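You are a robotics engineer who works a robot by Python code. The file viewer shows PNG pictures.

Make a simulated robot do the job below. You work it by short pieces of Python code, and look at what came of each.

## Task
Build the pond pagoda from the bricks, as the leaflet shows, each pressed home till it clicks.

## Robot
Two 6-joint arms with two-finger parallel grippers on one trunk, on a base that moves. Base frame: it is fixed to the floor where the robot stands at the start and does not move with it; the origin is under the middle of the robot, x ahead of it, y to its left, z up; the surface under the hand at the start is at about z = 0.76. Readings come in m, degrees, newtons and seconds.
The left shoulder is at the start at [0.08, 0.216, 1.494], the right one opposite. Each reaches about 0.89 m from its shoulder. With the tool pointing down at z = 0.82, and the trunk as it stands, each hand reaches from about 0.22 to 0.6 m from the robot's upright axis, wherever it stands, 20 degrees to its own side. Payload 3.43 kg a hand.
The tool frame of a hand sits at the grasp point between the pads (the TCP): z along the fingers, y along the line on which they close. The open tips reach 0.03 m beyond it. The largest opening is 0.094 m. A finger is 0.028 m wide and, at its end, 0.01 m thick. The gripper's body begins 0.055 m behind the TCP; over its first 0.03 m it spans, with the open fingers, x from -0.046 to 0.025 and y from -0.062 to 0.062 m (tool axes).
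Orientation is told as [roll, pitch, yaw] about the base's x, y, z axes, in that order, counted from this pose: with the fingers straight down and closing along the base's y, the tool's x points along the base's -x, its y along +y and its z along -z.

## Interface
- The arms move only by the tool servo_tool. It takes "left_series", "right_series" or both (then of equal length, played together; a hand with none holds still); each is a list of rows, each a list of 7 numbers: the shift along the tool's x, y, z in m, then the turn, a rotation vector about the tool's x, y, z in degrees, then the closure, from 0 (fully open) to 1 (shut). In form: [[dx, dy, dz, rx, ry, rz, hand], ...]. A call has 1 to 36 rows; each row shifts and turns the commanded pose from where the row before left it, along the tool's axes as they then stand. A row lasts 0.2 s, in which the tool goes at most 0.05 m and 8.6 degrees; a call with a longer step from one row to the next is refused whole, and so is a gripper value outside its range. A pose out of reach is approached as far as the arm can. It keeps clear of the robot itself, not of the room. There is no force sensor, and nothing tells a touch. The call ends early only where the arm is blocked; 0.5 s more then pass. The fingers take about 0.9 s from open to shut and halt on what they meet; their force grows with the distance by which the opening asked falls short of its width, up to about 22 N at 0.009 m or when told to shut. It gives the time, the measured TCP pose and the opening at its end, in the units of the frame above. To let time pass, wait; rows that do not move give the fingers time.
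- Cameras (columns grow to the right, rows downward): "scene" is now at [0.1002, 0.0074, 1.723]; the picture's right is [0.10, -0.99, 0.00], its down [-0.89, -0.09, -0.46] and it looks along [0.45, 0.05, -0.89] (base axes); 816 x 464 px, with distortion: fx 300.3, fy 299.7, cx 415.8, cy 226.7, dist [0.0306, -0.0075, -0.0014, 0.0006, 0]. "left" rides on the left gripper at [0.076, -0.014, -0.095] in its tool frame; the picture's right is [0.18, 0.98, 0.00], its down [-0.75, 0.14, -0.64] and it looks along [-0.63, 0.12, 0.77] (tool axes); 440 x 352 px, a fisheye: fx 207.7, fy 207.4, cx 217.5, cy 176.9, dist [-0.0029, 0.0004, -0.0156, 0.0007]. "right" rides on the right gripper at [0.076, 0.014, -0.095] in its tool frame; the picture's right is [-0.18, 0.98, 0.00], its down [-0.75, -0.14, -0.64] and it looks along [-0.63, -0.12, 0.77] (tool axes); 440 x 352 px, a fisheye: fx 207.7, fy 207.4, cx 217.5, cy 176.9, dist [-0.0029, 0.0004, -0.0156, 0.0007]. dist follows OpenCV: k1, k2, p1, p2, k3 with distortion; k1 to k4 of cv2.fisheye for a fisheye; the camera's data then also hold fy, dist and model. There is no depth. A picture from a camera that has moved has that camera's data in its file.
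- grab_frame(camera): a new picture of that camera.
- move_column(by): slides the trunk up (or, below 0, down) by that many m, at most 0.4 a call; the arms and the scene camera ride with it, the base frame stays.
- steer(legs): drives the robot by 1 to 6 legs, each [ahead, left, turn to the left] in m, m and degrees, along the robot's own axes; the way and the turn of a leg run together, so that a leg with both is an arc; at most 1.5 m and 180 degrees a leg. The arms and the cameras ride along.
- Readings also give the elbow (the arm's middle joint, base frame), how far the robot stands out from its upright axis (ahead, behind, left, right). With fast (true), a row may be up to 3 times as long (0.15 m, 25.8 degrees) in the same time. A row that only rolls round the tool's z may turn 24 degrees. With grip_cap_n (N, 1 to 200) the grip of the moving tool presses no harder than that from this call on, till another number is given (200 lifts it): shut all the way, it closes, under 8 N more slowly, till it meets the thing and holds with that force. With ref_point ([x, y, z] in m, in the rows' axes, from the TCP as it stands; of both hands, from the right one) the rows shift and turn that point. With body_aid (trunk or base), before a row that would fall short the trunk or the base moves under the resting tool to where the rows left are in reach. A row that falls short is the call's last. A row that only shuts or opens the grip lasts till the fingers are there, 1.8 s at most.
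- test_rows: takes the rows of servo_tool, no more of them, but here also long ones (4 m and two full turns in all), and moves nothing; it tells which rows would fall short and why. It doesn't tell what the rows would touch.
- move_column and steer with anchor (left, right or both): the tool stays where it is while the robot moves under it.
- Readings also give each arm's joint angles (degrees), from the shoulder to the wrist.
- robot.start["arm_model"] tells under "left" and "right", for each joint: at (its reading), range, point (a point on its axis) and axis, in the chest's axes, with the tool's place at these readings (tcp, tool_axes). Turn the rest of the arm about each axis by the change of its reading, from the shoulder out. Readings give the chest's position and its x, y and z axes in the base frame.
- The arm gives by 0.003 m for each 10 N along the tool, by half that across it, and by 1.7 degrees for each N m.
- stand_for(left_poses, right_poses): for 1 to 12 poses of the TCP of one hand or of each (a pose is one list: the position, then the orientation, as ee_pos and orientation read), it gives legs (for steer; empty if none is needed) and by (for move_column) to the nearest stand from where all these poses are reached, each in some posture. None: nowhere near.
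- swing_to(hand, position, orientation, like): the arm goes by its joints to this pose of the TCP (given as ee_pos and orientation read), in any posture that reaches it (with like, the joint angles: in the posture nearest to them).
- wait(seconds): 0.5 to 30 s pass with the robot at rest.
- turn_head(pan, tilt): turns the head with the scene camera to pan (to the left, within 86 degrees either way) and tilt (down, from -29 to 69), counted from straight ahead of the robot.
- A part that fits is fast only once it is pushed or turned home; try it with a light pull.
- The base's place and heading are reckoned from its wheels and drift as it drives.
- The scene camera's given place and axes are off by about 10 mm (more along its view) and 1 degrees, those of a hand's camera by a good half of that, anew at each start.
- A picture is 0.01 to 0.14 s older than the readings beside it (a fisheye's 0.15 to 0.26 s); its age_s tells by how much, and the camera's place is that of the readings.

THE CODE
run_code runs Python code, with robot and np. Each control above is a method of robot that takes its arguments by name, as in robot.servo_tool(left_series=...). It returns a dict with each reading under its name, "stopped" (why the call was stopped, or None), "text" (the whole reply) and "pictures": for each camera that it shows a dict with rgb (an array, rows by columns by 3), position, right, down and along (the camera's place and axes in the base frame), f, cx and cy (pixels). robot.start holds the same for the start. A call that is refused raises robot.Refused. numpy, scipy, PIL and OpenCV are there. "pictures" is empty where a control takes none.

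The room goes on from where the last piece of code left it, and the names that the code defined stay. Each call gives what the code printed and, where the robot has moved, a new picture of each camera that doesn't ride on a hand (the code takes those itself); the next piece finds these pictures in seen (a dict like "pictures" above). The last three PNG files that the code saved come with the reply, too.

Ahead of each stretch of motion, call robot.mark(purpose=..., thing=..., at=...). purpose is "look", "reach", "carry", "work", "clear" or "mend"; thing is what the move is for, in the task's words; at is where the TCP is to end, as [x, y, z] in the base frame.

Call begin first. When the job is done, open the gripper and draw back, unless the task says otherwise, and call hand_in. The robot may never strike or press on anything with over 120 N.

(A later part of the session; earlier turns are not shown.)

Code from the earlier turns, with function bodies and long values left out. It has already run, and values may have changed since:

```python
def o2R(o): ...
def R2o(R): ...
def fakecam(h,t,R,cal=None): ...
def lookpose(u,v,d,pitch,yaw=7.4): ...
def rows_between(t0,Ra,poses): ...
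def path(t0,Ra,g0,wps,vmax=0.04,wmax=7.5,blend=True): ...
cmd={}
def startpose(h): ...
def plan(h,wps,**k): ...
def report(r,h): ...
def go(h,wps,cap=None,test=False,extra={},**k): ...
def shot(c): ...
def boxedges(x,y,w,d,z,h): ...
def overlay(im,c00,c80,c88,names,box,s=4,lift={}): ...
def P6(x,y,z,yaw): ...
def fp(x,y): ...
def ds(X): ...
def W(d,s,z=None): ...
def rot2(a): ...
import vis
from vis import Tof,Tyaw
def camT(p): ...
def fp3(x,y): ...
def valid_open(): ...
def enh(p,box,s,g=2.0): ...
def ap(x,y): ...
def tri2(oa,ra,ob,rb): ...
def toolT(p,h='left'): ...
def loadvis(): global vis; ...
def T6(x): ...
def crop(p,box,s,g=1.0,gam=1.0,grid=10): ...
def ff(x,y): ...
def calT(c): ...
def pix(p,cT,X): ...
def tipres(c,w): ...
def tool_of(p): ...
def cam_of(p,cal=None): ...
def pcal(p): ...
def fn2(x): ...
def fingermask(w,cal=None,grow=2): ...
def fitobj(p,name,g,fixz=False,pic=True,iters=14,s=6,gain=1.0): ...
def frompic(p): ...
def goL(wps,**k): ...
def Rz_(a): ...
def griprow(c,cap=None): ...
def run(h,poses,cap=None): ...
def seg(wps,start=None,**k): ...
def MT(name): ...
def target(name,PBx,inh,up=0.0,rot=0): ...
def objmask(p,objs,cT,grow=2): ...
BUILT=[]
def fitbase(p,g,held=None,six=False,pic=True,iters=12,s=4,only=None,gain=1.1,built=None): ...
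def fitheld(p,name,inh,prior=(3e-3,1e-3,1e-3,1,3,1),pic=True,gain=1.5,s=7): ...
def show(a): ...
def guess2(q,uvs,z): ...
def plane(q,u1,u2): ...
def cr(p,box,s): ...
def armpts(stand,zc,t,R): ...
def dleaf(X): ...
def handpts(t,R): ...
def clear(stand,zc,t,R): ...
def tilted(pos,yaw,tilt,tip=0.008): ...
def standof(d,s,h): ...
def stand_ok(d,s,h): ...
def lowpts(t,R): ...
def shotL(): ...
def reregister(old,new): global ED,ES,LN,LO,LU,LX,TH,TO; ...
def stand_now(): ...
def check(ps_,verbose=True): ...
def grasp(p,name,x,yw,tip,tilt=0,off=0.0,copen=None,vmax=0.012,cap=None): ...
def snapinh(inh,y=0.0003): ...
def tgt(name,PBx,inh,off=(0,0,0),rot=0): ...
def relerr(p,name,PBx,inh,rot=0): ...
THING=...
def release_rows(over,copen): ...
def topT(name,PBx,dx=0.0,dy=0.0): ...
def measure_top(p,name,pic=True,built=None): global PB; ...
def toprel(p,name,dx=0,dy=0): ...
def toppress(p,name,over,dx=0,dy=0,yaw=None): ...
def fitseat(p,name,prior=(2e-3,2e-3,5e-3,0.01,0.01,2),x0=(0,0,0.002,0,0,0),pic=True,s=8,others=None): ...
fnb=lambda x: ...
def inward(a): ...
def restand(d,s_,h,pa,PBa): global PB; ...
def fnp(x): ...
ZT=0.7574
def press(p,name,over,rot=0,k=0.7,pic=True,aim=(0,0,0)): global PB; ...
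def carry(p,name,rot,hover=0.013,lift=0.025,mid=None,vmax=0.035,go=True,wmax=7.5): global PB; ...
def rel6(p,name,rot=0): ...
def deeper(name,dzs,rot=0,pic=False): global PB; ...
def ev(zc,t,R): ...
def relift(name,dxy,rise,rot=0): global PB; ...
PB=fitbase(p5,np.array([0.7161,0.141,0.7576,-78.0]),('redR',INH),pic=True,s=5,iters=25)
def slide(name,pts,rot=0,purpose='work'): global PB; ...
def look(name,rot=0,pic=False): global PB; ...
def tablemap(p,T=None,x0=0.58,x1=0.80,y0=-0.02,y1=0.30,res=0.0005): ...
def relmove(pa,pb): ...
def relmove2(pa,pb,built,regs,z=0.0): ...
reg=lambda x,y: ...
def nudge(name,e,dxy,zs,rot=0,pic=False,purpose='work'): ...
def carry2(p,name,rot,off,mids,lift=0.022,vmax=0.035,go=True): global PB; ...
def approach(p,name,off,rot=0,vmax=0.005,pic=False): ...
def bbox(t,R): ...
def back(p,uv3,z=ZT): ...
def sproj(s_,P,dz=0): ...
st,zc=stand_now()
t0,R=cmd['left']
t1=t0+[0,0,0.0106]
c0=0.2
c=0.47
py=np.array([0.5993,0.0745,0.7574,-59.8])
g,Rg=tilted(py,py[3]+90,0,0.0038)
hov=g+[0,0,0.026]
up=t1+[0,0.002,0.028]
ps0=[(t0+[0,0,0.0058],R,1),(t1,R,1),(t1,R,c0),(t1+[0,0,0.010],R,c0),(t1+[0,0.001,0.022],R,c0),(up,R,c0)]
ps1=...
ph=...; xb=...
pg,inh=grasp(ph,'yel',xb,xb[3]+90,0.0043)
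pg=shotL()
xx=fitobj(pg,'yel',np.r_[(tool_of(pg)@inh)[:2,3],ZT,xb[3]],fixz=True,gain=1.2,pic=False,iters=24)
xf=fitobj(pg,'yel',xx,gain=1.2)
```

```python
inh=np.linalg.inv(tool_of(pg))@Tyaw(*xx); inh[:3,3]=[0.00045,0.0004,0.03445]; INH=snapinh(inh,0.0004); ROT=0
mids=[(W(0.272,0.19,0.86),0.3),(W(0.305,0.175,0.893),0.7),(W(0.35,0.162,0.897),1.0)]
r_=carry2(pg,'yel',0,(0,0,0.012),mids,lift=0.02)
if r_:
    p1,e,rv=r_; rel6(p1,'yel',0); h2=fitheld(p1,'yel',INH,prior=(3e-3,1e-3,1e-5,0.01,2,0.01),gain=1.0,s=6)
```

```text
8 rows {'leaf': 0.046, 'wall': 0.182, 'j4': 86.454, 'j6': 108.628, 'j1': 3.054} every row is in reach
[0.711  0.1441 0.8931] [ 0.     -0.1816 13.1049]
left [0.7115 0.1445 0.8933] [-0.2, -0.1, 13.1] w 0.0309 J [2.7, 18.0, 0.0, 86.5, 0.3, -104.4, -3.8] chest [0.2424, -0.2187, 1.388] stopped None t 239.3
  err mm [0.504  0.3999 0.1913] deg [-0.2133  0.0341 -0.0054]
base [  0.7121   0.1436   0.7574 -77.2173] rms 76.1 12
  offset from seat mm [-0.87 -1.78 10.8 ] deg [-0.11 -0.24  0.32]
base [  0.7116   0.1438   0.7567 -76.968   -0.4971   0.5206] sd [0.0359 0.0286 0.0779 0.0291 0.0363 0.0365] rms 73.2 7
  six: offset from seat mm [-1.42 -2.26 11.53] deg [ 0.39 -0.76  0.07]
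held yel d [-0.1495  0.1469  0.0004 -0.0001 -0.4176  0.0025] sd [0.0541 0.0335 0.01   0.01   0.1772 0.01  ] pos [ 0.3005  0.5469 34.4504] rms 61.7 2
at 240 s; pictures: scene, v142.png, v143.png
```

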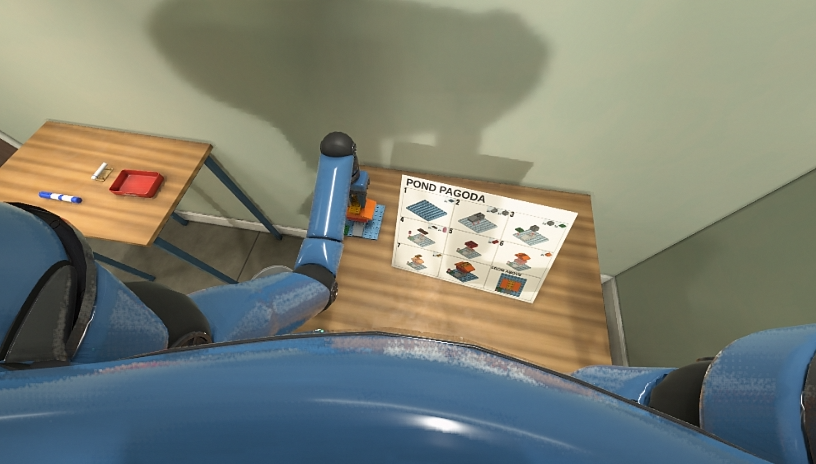

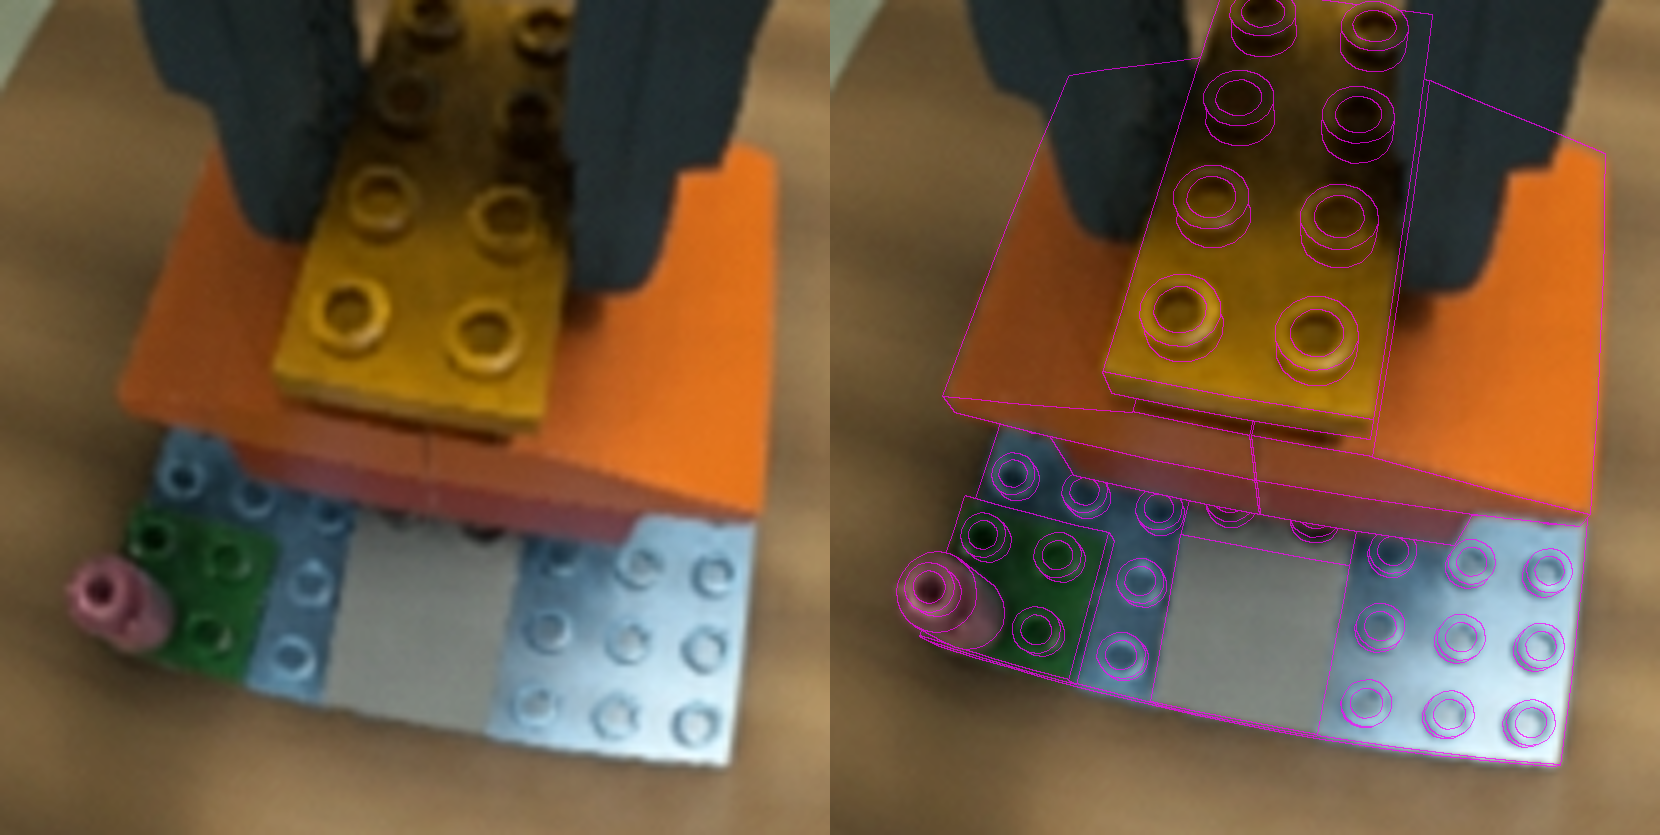

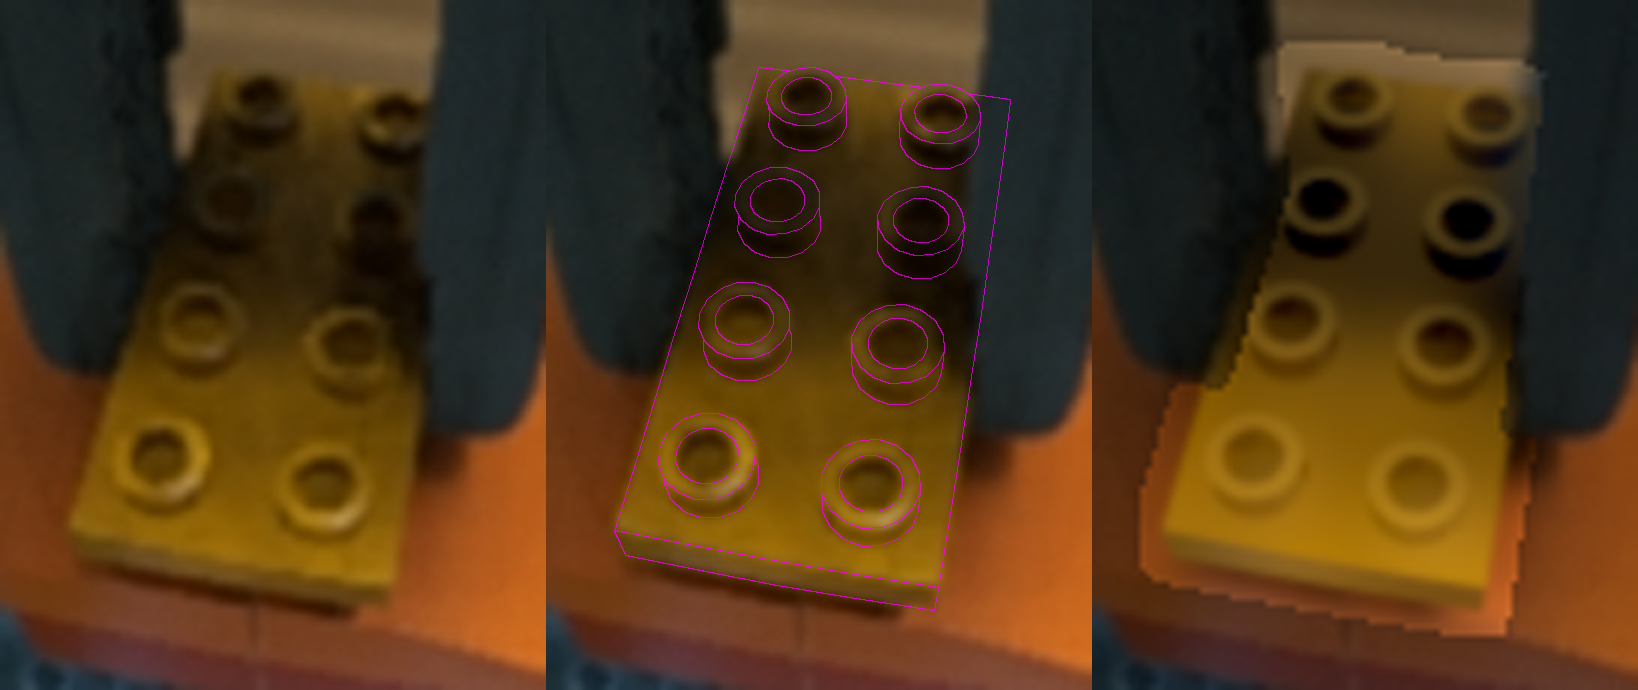

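```python
INH[:3,3]=[0.0004,0.00045,0.03445]
p2,e,rv=slide('yel',[(0.7,1.2,-3.0),(1.2,2.0,-5.7)],0,purpose='carry'); e6,_=rel6(p2,'yel',0)
def roof(p,name='yel',pic=True):
    cT=cam_of(p); V=fingermask(p['read']['left_gripper_width'])*(1-objmask(p,[(name,tool_of(p)@INH)],cT))
    fn=lambda x:([(n,Tyaw(*x)@MT(n)) for n in ('orL','orR','redL','redR')]+[('base',Tyaw(*PB))]+[(n,Tyaw(*PB)@MT(n)) for n in ('slope','green','pink')],cT)
    f=vis.fit(p,fn,PB,[2e-4,2e-4,4e-4,0.2],valid=V,iters=24,sig=0.7,only=[0,1,2,3]); print('roof only',f['x'],f['sd'],f['it']); relerr(p,name,f['x'],INH,0)
    if pic: show(vis.draw(p,fn(f['x'])[0][:4]+[(name,tool_of(p)@INH)],cT,f['roi'],6,None,1.1))
roof(p2)
```

```text
left [0.7136 0.1438 0.8871] [-0.2, -0.1, 13.2] w 0.0309 J [2.4, 18.2, 0.0, 85.2, 0.3, -103.3, -3.5] chest [0.2425, -0.2186, 1.388] stopped None t 240.5
  err mm [ 0.3881  0.4277 -0.3087] deg [-0.2133  0.034   0.0946]
base [  0.7124   0.1441   0.758  -77.2385] rms 77.4 17
  offset from seat mm [1.15 0.62 5.68] deg [-0.09 -0.23  0.36]
base [  0.7119   0.1443   0.7571 -77.0098  -0.5322   0.4417] sd [0.0312 0.0289 0.069  0.0259 0.0359 0.0348] rms 73.3 11
  six: offset from seat mm [0.75 0.13 6.65] deg [ 0.44 -0.67  0.13]
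roof only [  0.7126   0.1439   0.7576 -77.0158] [0.     0.     0.0001 0.0369] 23
  offset from seat mm [0.97 0.4  6.14] deg [-0.09 -0.23  0.14]
at 241 s; pictures: scene, v144.png
```

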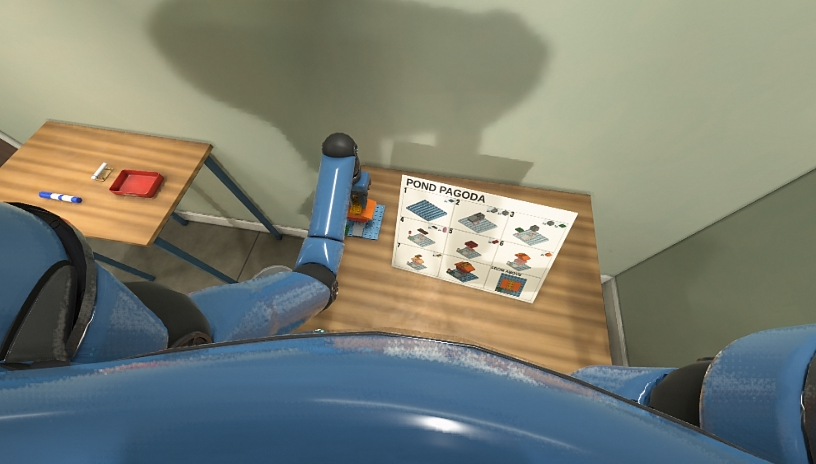

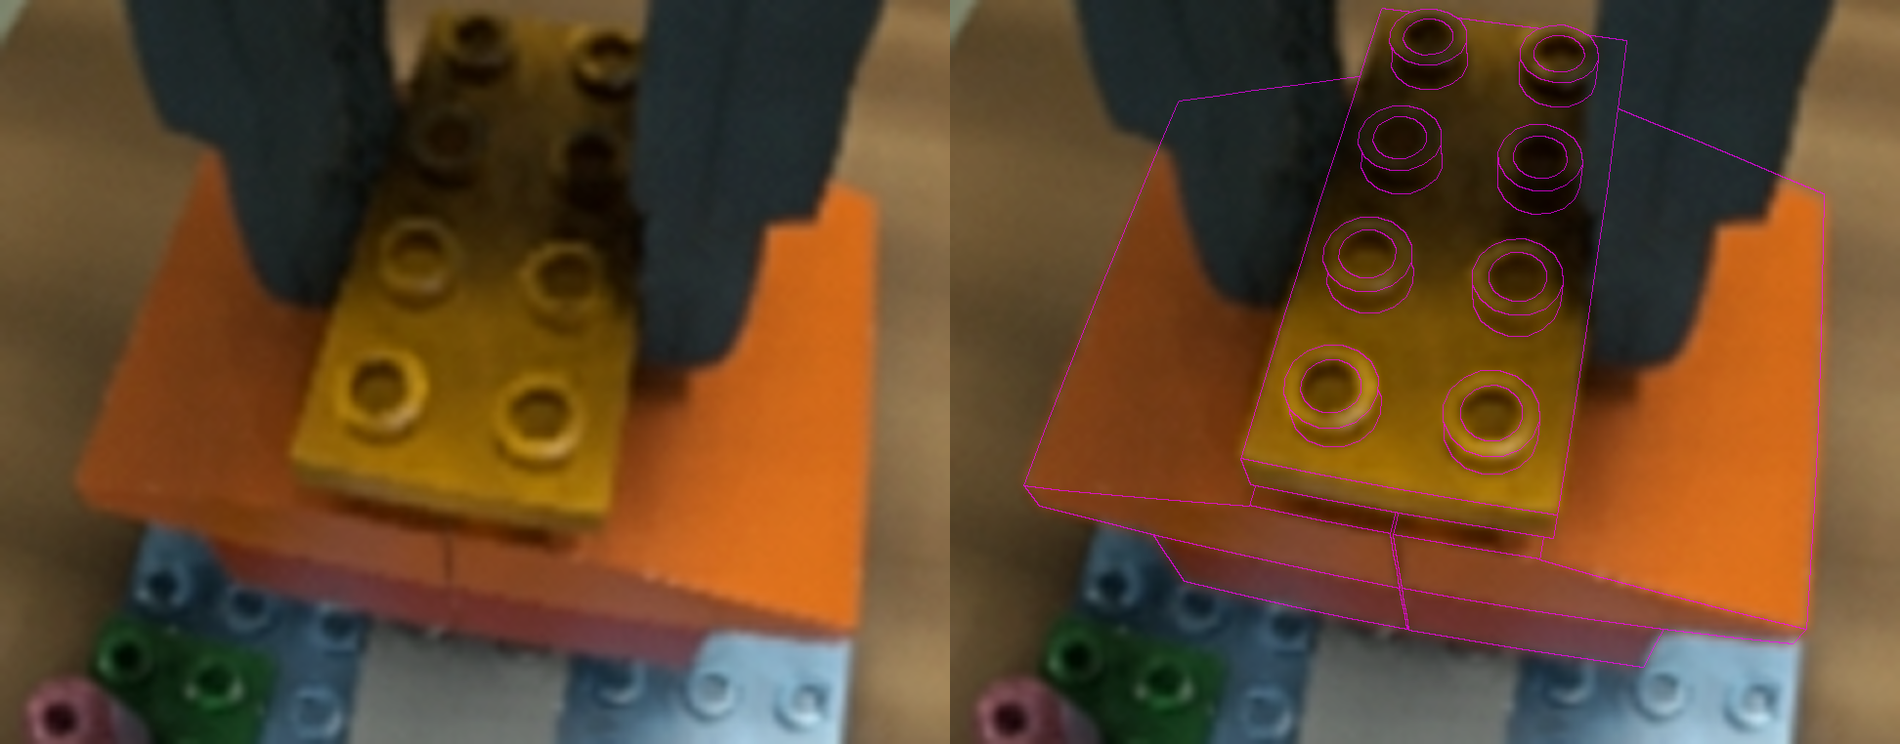

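```python
p3,e,rv=slide('yel',[(-0.7,-0.25,-0.6),(-0.7,-0.25,-1.1)],0,purpose='carry'); e6,_=rel6(p3,'yel',0); roof(p3)
```

```text
left [0.7131 0.1433 0.8869] [-0.2, -0.1, 13.2] w 0.0309 J [2.5, 18.1, 0.0, 85.0, 0.3, -103.0, -3.6] chest [0.2424, -0.2186, 1.388] stopped None t 241.8
  err mm [ 0.2865 -0.6998  0.5913] deg [-0.2133  0.034   0.0946]
base [  0.7128   0.1437   0.758  -77.1718] rms 76.2 13
  offset from seat mm [0.19 0.65 4.3 ] deg [-0.06 -0.2   0.35]
base [  0.7121   0.144    0.7572 -76.9014  -0.6036   0.5845] sd [0.0306 0.0257 0.0679 0.0256 0.0335 0.0327] rms 71.7 11
  six: offset from seat mm [-0.31  0.19  5.11] deg [ 0.54 -0.79  0.07]
roof only [  0.713    0.1436   0.7577 -77.1135] [0.     0.     0.0001 0.0328] 4
  offset from seat mm [0.02 0.42 4.58] deg [-0.06 -0.2   0.29]
at 242 s; pictures: scene, v145.png
```

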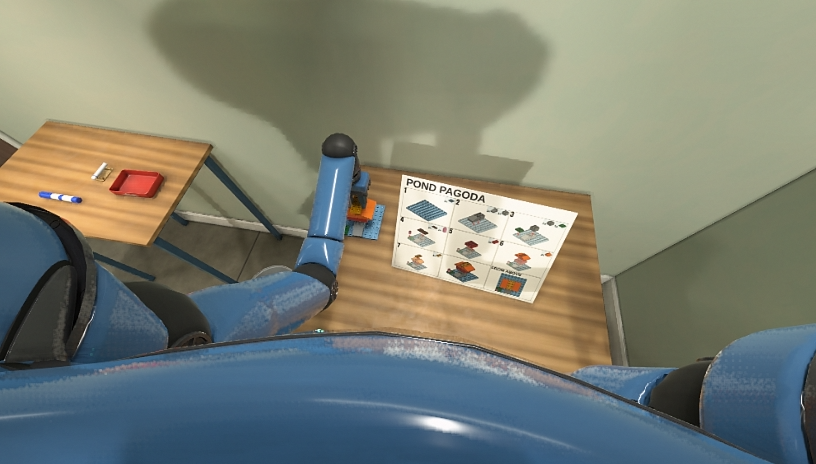

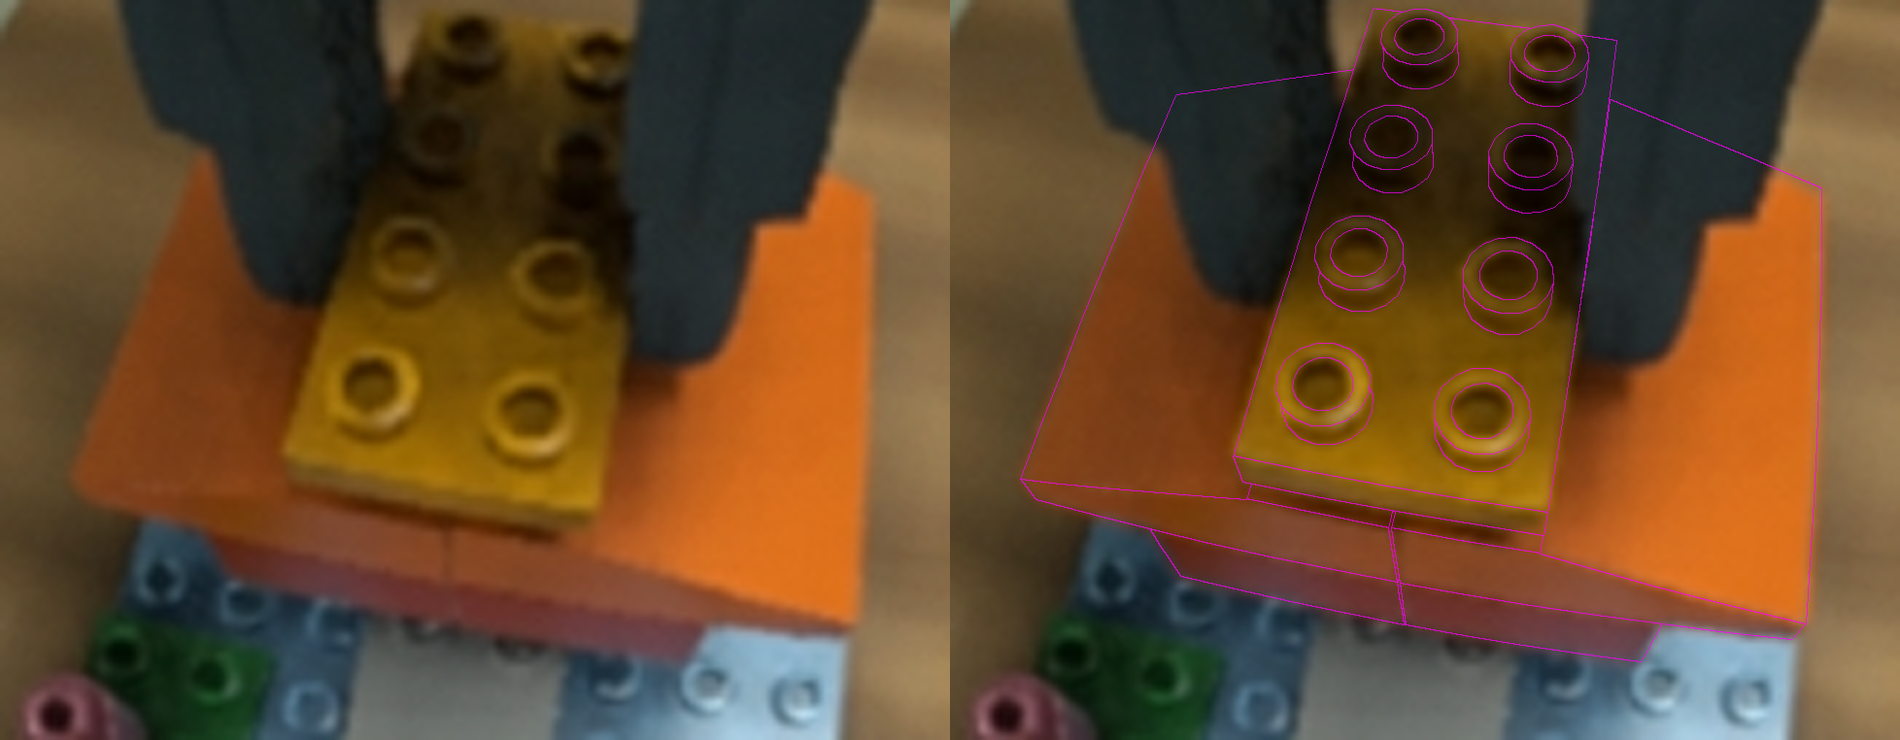

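```python
p4,e4,rv=slide('yel',[(0.05,-0.15,-1.0),(0.05,-0.15,-2.4),(0.05,-0.15,-4.2)],0); e6,_=rel6(p4,'yel',0); roof(p4,pic=False)
```

```text
left [0.714  0.144  0.8838] [-0.1, -0.2, 13.2] w 0.0309 J [2.5, 18.2, 0.0, 84.4, 0.3, -102.5, -3.7] chest [0.2419, -0.2186, 1.3887] stopped None t 243.2
  err mm [1.3217 0.0822 1.6913] deg [-0.0932 -0.0407  0.0948]
base [  0.7133   0.1441   0.757  -77.2825] rms 75.7 9
  offset from seat mm [0.42 0.35 2.64] deg [-0.   -0.15  0.47]
base [  0.7128   0.1441   0.7565 -77.1175  -0.5158   0.3195] sd [0.033  0.0277 0.0727 0.0268 0.0351 0.0346] rms 74.3 11
  six: offset from seat mm [0.06 0.03 3.12] deg [ 0.51 -0.47  0.3 ]
roof only [  0.7134   0.144    0.7571 -77.0479] [0.     0.     0.0001 0.0316] 11
  offset from seat mm [0.31 0.29 2.6 ] deg [-0.   -0.15  0.24]
at 244 s; pictures: scene
```

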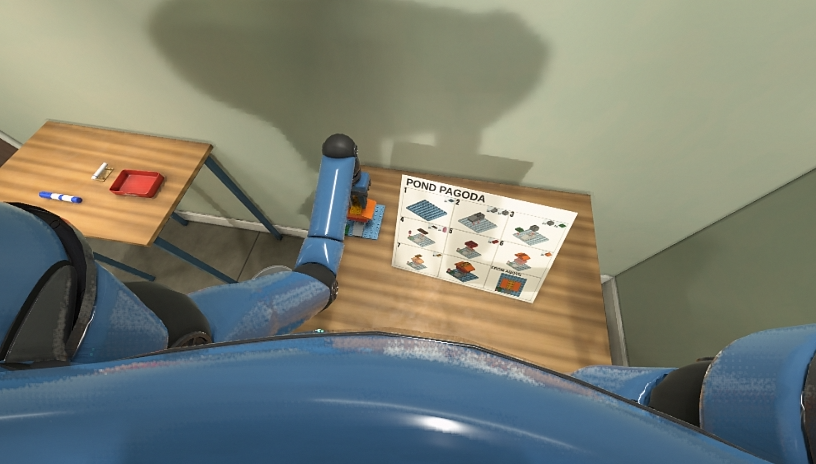

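```python
p5,e5,rv=slide('yel',[(0,0,-2.8),(0,0,-5.6),(0,0,-8.0),(0,0,-10.0)],0); e6,_=rel6(p5,'yel',0); roof(p5)
h2=fitheld(p5,'yel',INH,prior=(3e-3,1e-3,3e-3,1,2,1),pic=False); h2=fitheld(p4,'yel',INH,prior=(3e-3,1e-3,3e-3,1,2,1),pic=False)
show(np.hstack([crop(p,(160,150,290,280),7,1.3,0.9) for p in (p4,p5)]))
```

```text
left [0.7132 0.1451 0.8834] [-0.1, -0.6, 13.2] w 0.0311 J [2.6, 18.2, 0.0, 84.0, 0.2, -101.7, -3.7] chest [0.2402, -0.2205, 1.3887] stopped None t 244.8
  err mm [ 0.5217  1.1822 11.2913] deg [-0.0022 -0.4302  0.0944]
base [  0.7129   0.1444   0.7575 -77.1814] rms 78.0 10
  offset from seat mm [0.08 0.55 1.04] deg [ 0.43 -0.09  0.29]
base [  0.7122   0.1441   0.7571 -77.1871  -0.6341  -0.1528] sd [0.0293 0.0278 0.0752 0.0255 0.0341 0.0333] rms 74.5 11
  six: offset from seat mm [0.17 0.25 1.44] deg [1.06 0.06 0.3 ]
roof only [  0.713    0.1445   0.7574 -77.0164] [0.     0.     0.0001 0.0333] 7
  offset from seat mm [0.11 0.43 1.12] deg [ 0.43 -0.09  0.13]
held yel d [ 0.466  -0.0102 -1.1405  0.2813  0.757   0.1589] sd [0.0978 0.0559 0.1375 0.2452 0.1787 0.095 ] pos [ 0.866   0.4398 33.3095] rms 56.6 10
held yel d [ 0.3852 -0.0439 -0.5889  0.1888 -0.0399  0.2385] sd [0.1183 0.0586 0.1652 0.2822 0.1968 0.0951] pos [ 0.7852  0.4061 33.8611] rms 62.4 11
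at 245 s; pictures: scene, v146.png, v147.png
```

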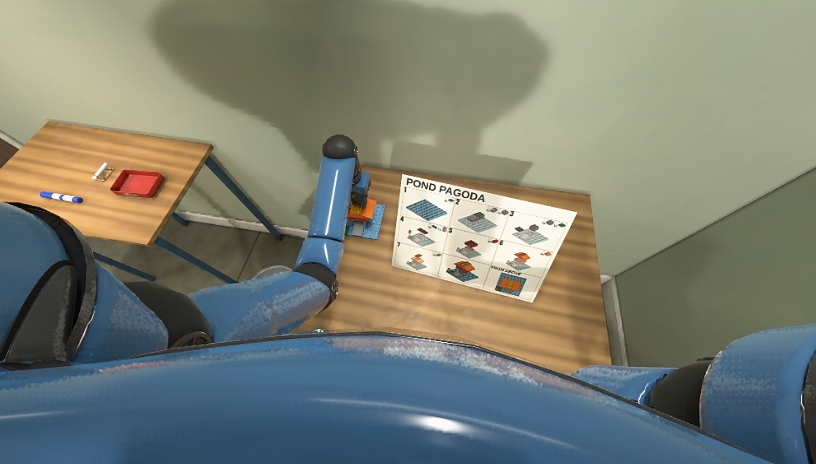

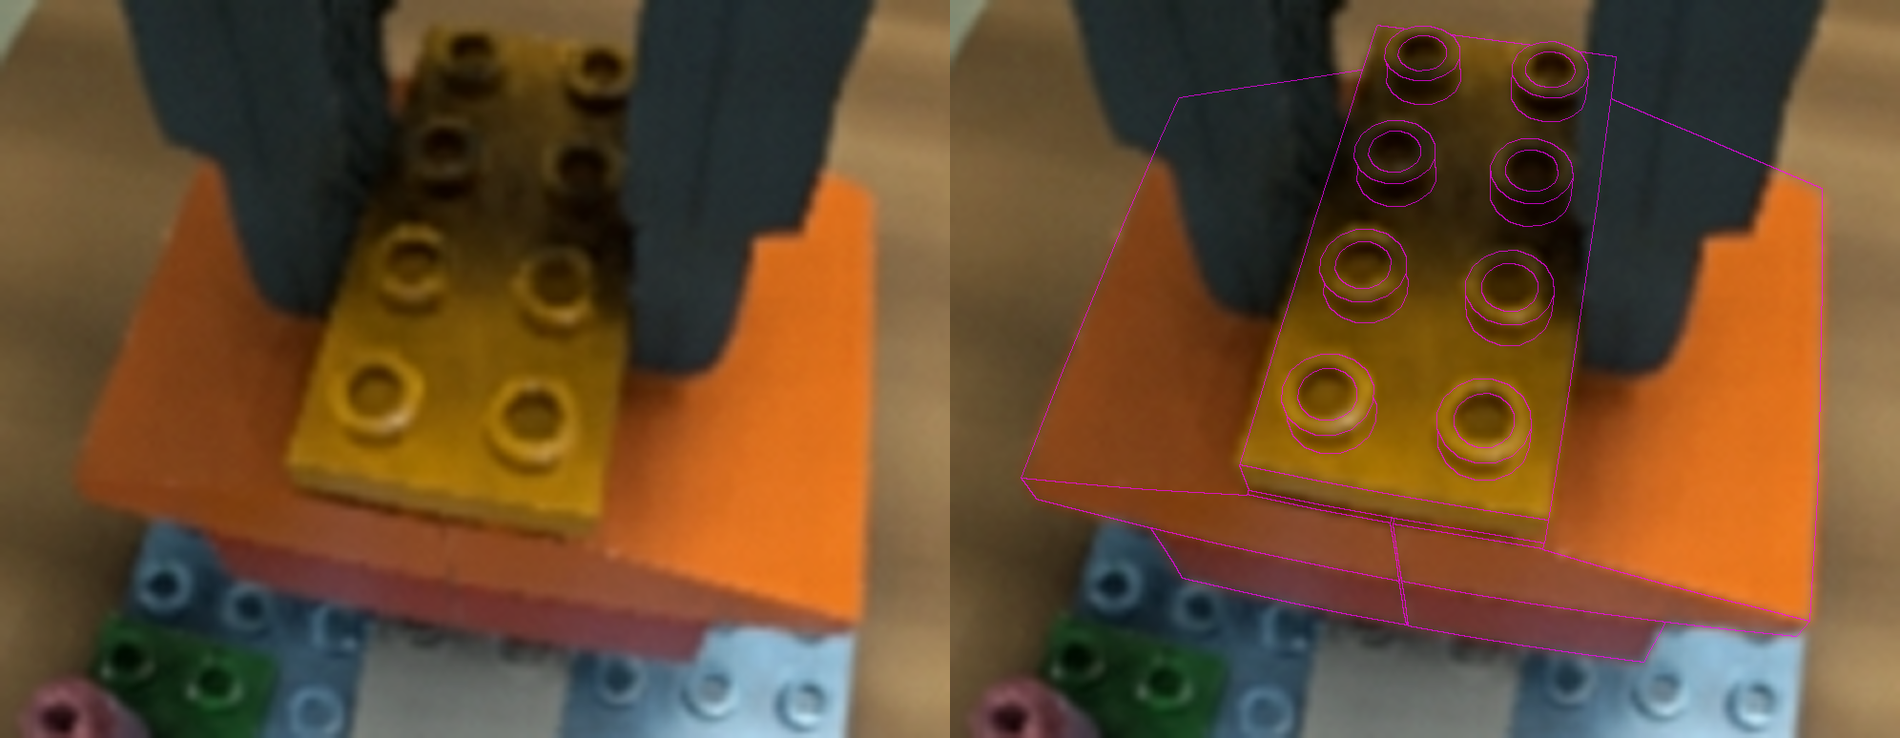

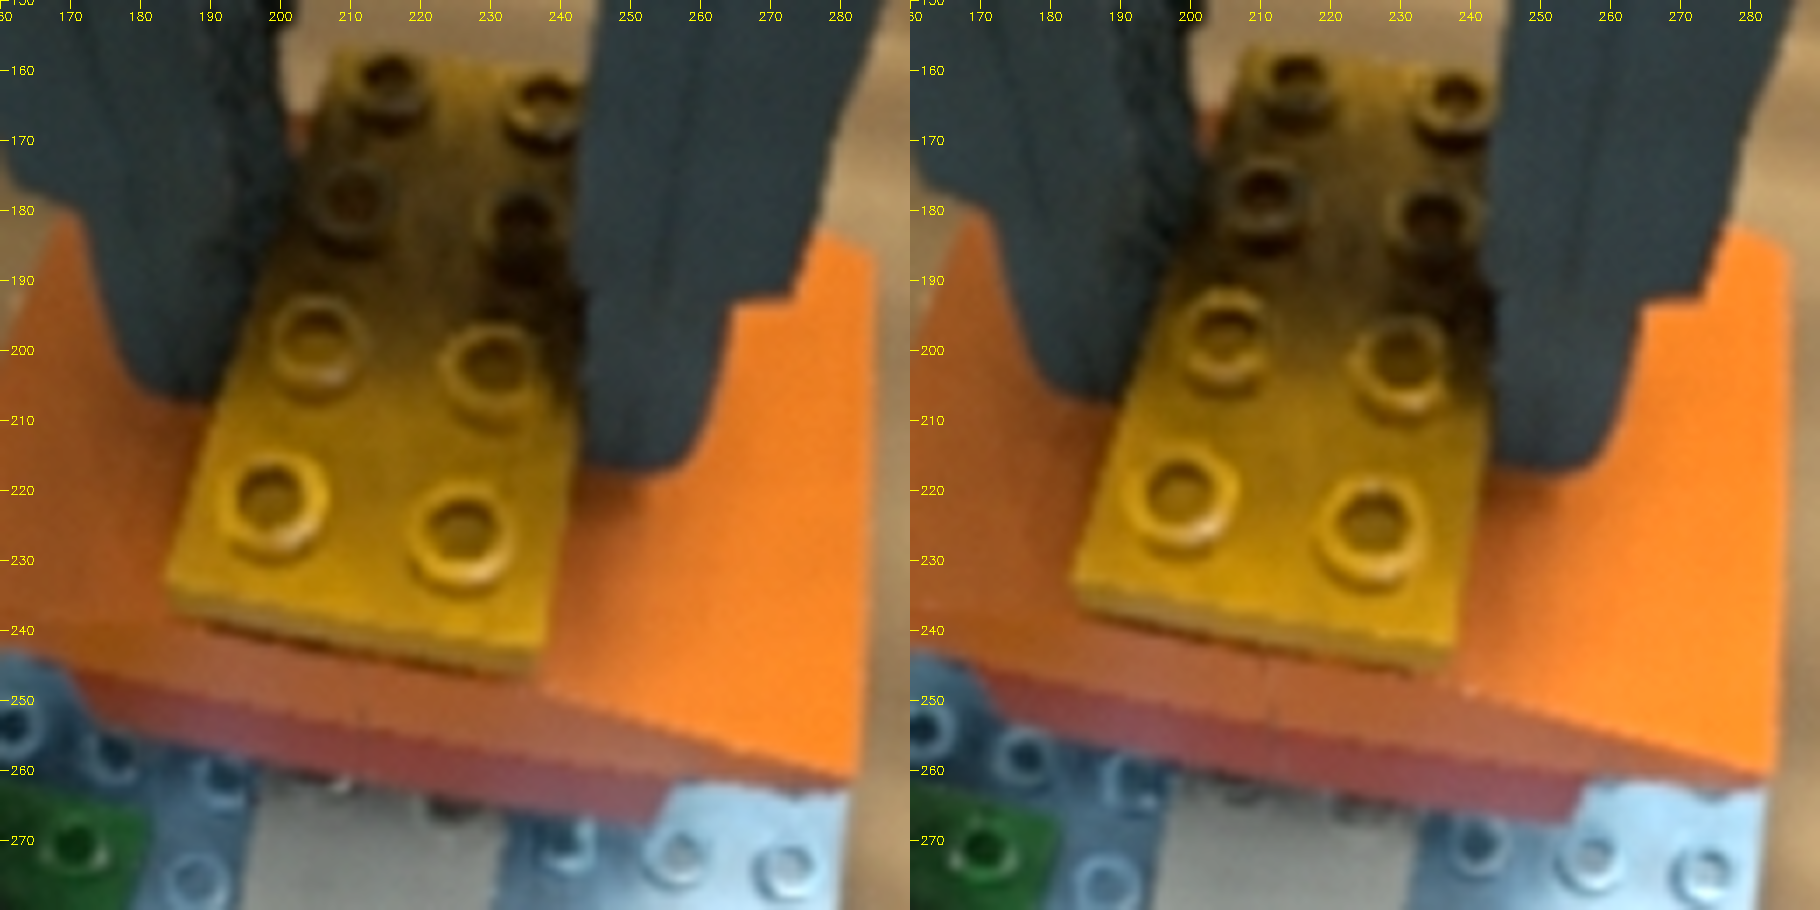

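```python
t0,R=cmd['left']; t1=t0+[0,0,0.0113]; t2=t1+[0,0,0.0135]
robot.mark(purpose='clear',thing=THING['yel'],at=[float(v) for v in t2])
run('left',[(t0+[0,0,0.006],R,1),(t1,R,1),(t1,R,0.6),(t1+[0,0,0.006],R,0.6),(t2,R,0.6),(t2,R,0.945)])
p7=shotL(); measure_top(p7,'yel'); e7=toprel(p7,'yel')
xs=fitseat(p7,'yel',x0=(0,0,0.002,0,0,0),prior=(1e-4,1e-4,5e-3,0.01,0.01,0.1))
```

```text
left [0.7136 0.1455 0.8968] [-0.3, 0.0, 13.1] w 0.0059 J [2.6, 18.3, 0.0, 86.5, 0.3, -104.8, -3.7] chest [0.2418, -0.2184, 1.389] stopped None t 247.5
  err mm [ 0.9217  1.5822 -0.1087] deg [-0.3334  0.1089 -0.0054]
base [  0.713    0.1451   0.7574 -77.1068] 7
  tips rel. to seated stud tops mm [0.18 0.1  8.23]
yel offset from seat [0.08 0.08 3.37 0.   0.   0.03] sd [0.05 0.07 0.18 0.01 0.01 0.08] 7
at 248 s; pictures: scene, v148.png
```

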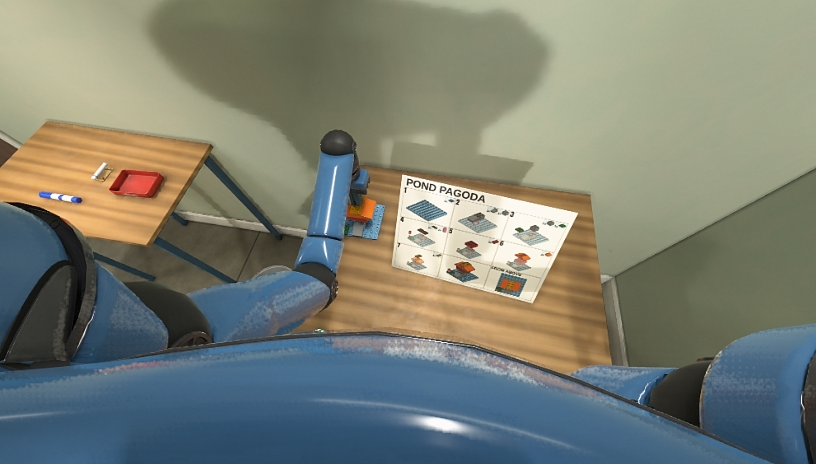

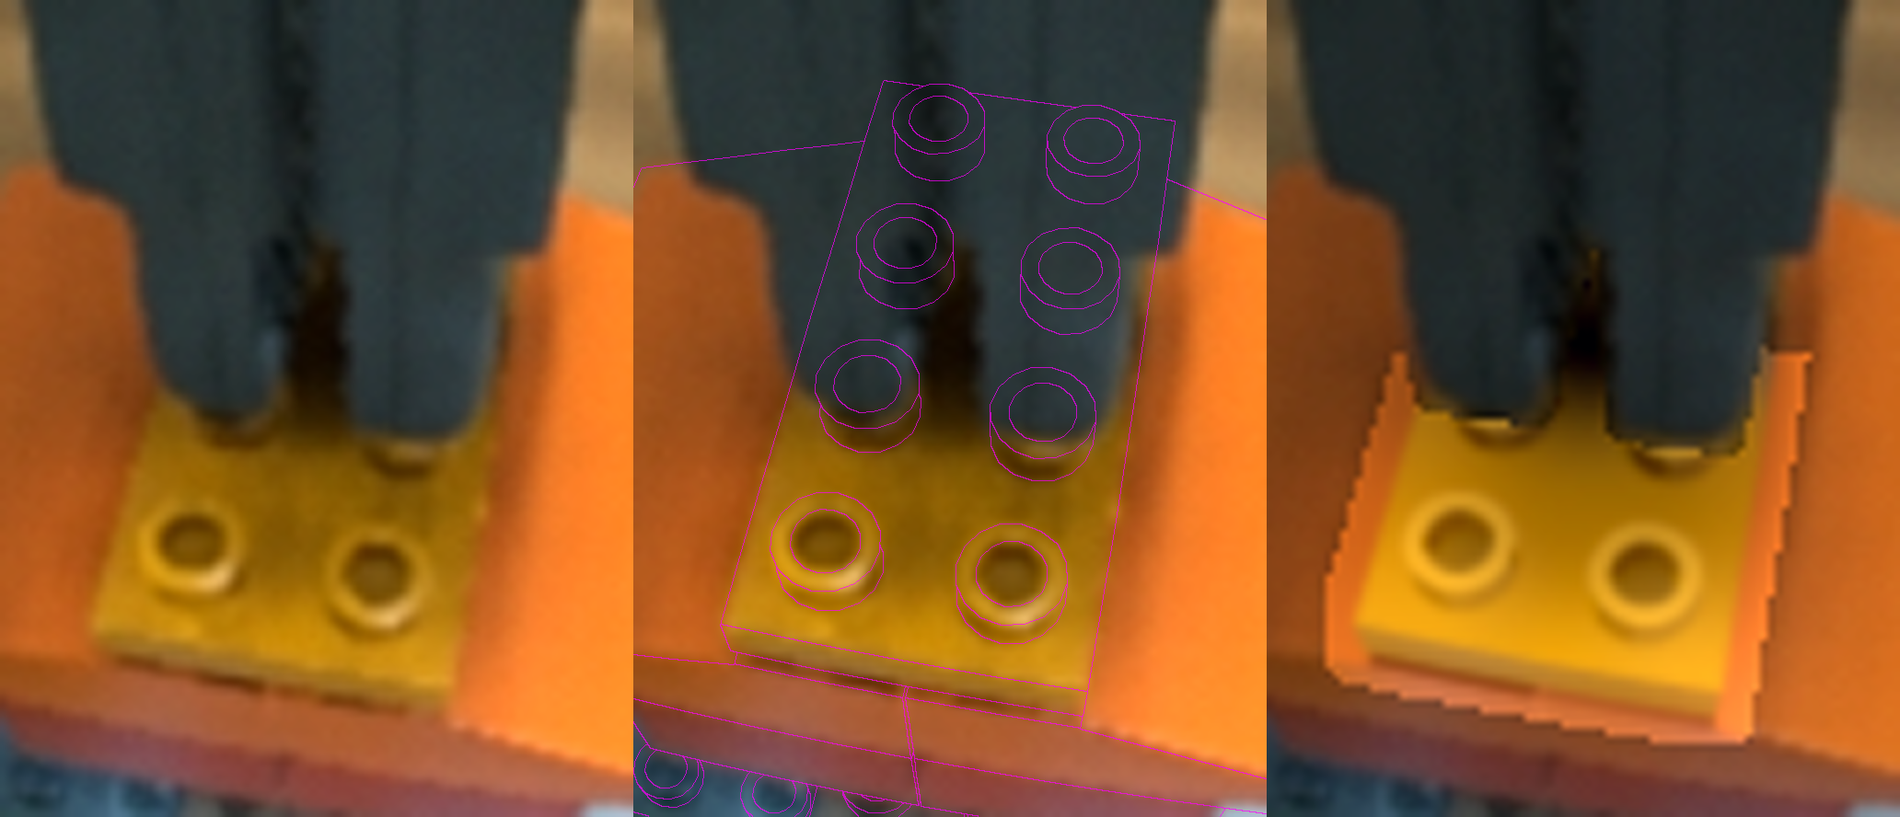

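```python
robot.mark(purpose='work',thing=THING['yel'],at=[float(v) for v in topT('yel',PB)])
frompic(p7); t0,R=cmd['left']; top=topT('yel',PB)
run('left',[(top+[0,0,z],R,0.945) for z in (0.005,0.002,-0.002,-0.006,-0.0095,-0.0125)])
p8=shotL(); measure_top(p8,'yel'); e8=toprel(p8,'yel')
xs=fitseat(p8,'yel',x0=(0,0,0.001,0,0,0),prior=(1e-4,1e-4,5e-3,0.01,0.01,0.1))
```

```text
left [0.7141 0.1448 0.8906] [0.0, -0.3, 13.3] w 0.0059 J [2.6, 18.7, 0.0, 84.4, 0.1, -103.0, -3.7] chest [0.2382, -0.2202, 1.3884] stopped None t 249.5
  err mm [ 1.0967 -0.3461 15.2843] deg [ 0.3525 -0.2038  0.1653]
base [  0.7133   0.1442   0.7577 -76.832 ] 13
  tips rel. to seated stud tops mm [0.5  0.79 2.21]
yel offset from seat [ 0.03 -0.04 -0.31  0.    0.    0.05] sd [0.04 0.07 0.15 0.01 0.01 0.07] 13
at 250 s; pictures: scene, v149.png
```

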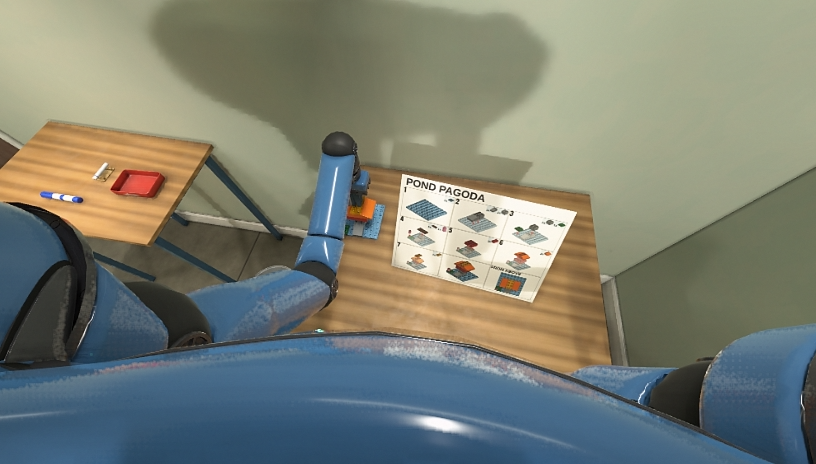

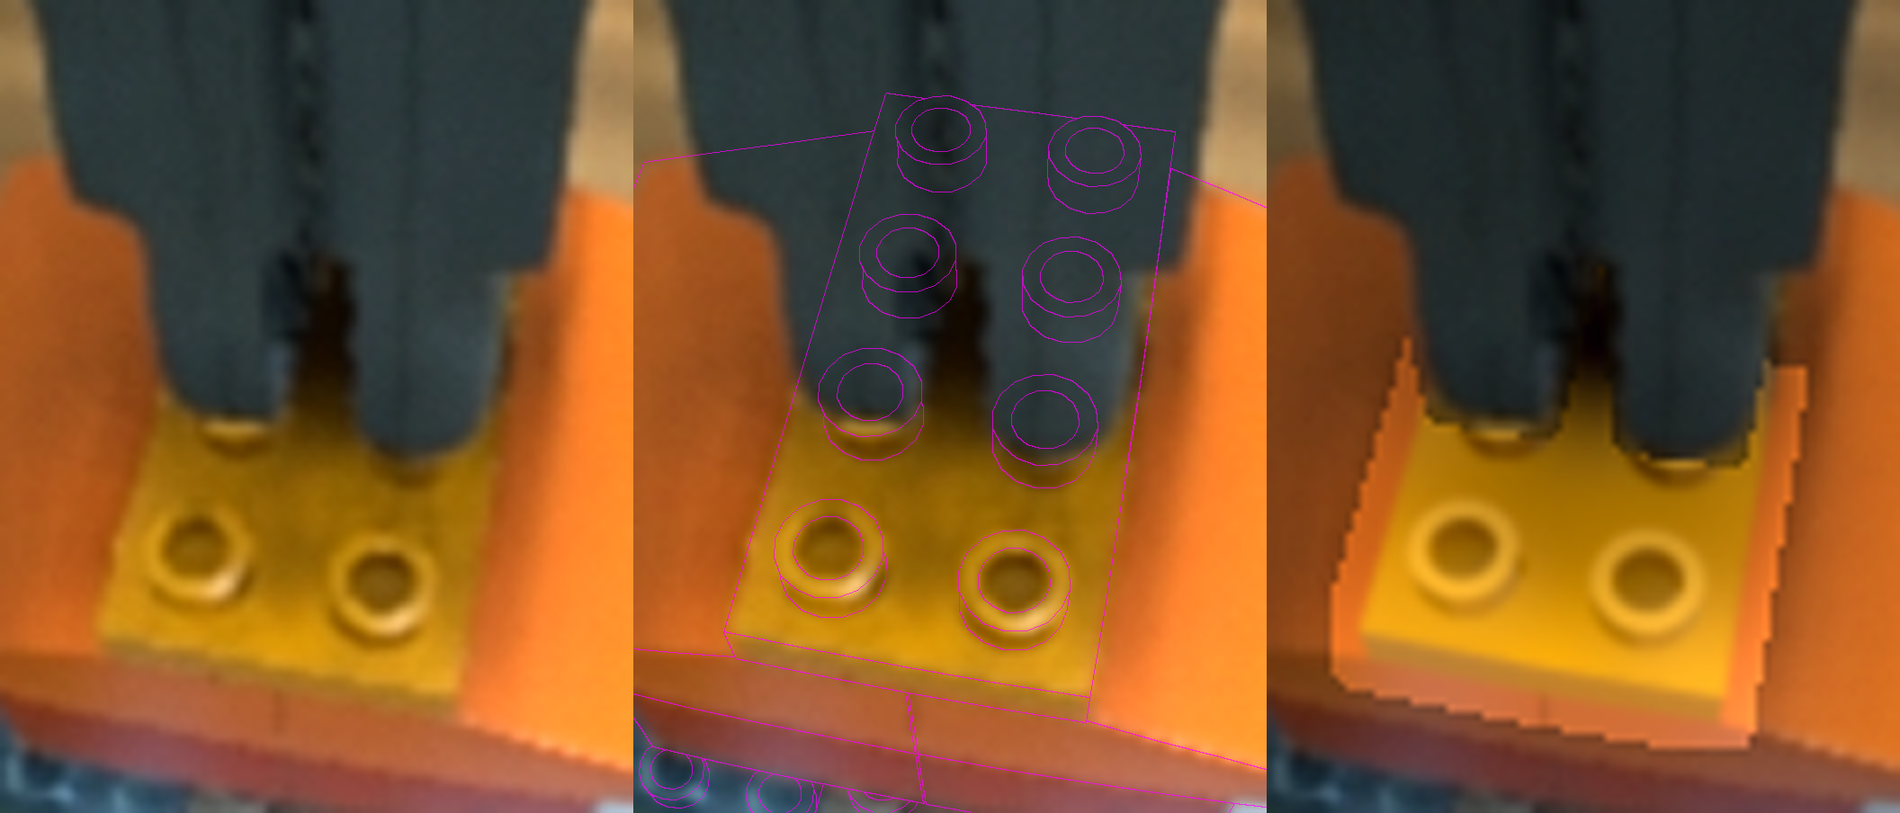

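```python
BUILT.append('yel')
t0,R=cmd['left']; st,zc=stand_now()
A=W(0.305,0.152,0.915); RA=o2R([0,-20,13]); Bp=W(0.20,0.14,0.95); RB=o2R([0,-28,13])
ps0=[(t0+[0,0,0.008],R,0.945),(t0+[0,0,0.017],R,0.945),(t0+[0,0,0.028],R,0.945)]
ps0+=seg([(t0+[-0.02,-0.004,0.041],o2R([0,-5,13]),0.6),(A,RA,0.0)],start=ps0[-1],vmax=0.025)+[(A,RA,0.0)]
print(ev(zc,A,RA),ev(zc,Bp,RB))
if check(ps0):
    robot.mark(purpose='clear',thing='pond pagoda',at=[float(v) for v in Bp])
    run('left',ps0); pf=shotL()
    PB=fitbase(pf,PB,pic=False,iters=30); PB=fitbase(pf,PB,pic=True,iters=30,s=7)
    show(crop(pf,(0,0,440,352),3,1.1,grid=0))
```

```text
leaf 0.101 wall 0.286 j1 6 j2 -4 j4 116 j6 92 in -0.001 leaf 0.151 wall 0.388 j1 14 j2 -25 j4 137 j6 85 in 0.028
9 rows {'leaf': 0.095, 'wall': 0.18, 'j4': 83.265, 'j6': 105.592, 'j1': 5.636} every row is in reach
left [0.6302 0.132  0.9161] [0.1, -20.2, 13.1] w 0.0941 J [5.4, -5.3, 0.0, 117.2, 2.2, -91.8, -6.2] chest [0.2441, -0.2189, 1.3882] stopped None t 252.1
  err mm [ 0.9537 -0.6292  1.1   ] deg [ 0.1366 -0.1736  0.1344]
base [  0.7135   0.1442   0.7579 -77.0699] sd [0.0432 0.0254 0.0445 0.03  ] rms 18.0 5
base [  0.7135   0.1442   0.7579 -77.0789] sd [0.0436 0.0258 0.0439 0.0295] rms 18.0 3
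at 253 s; pictures: scene, v150.png, v151.png
```

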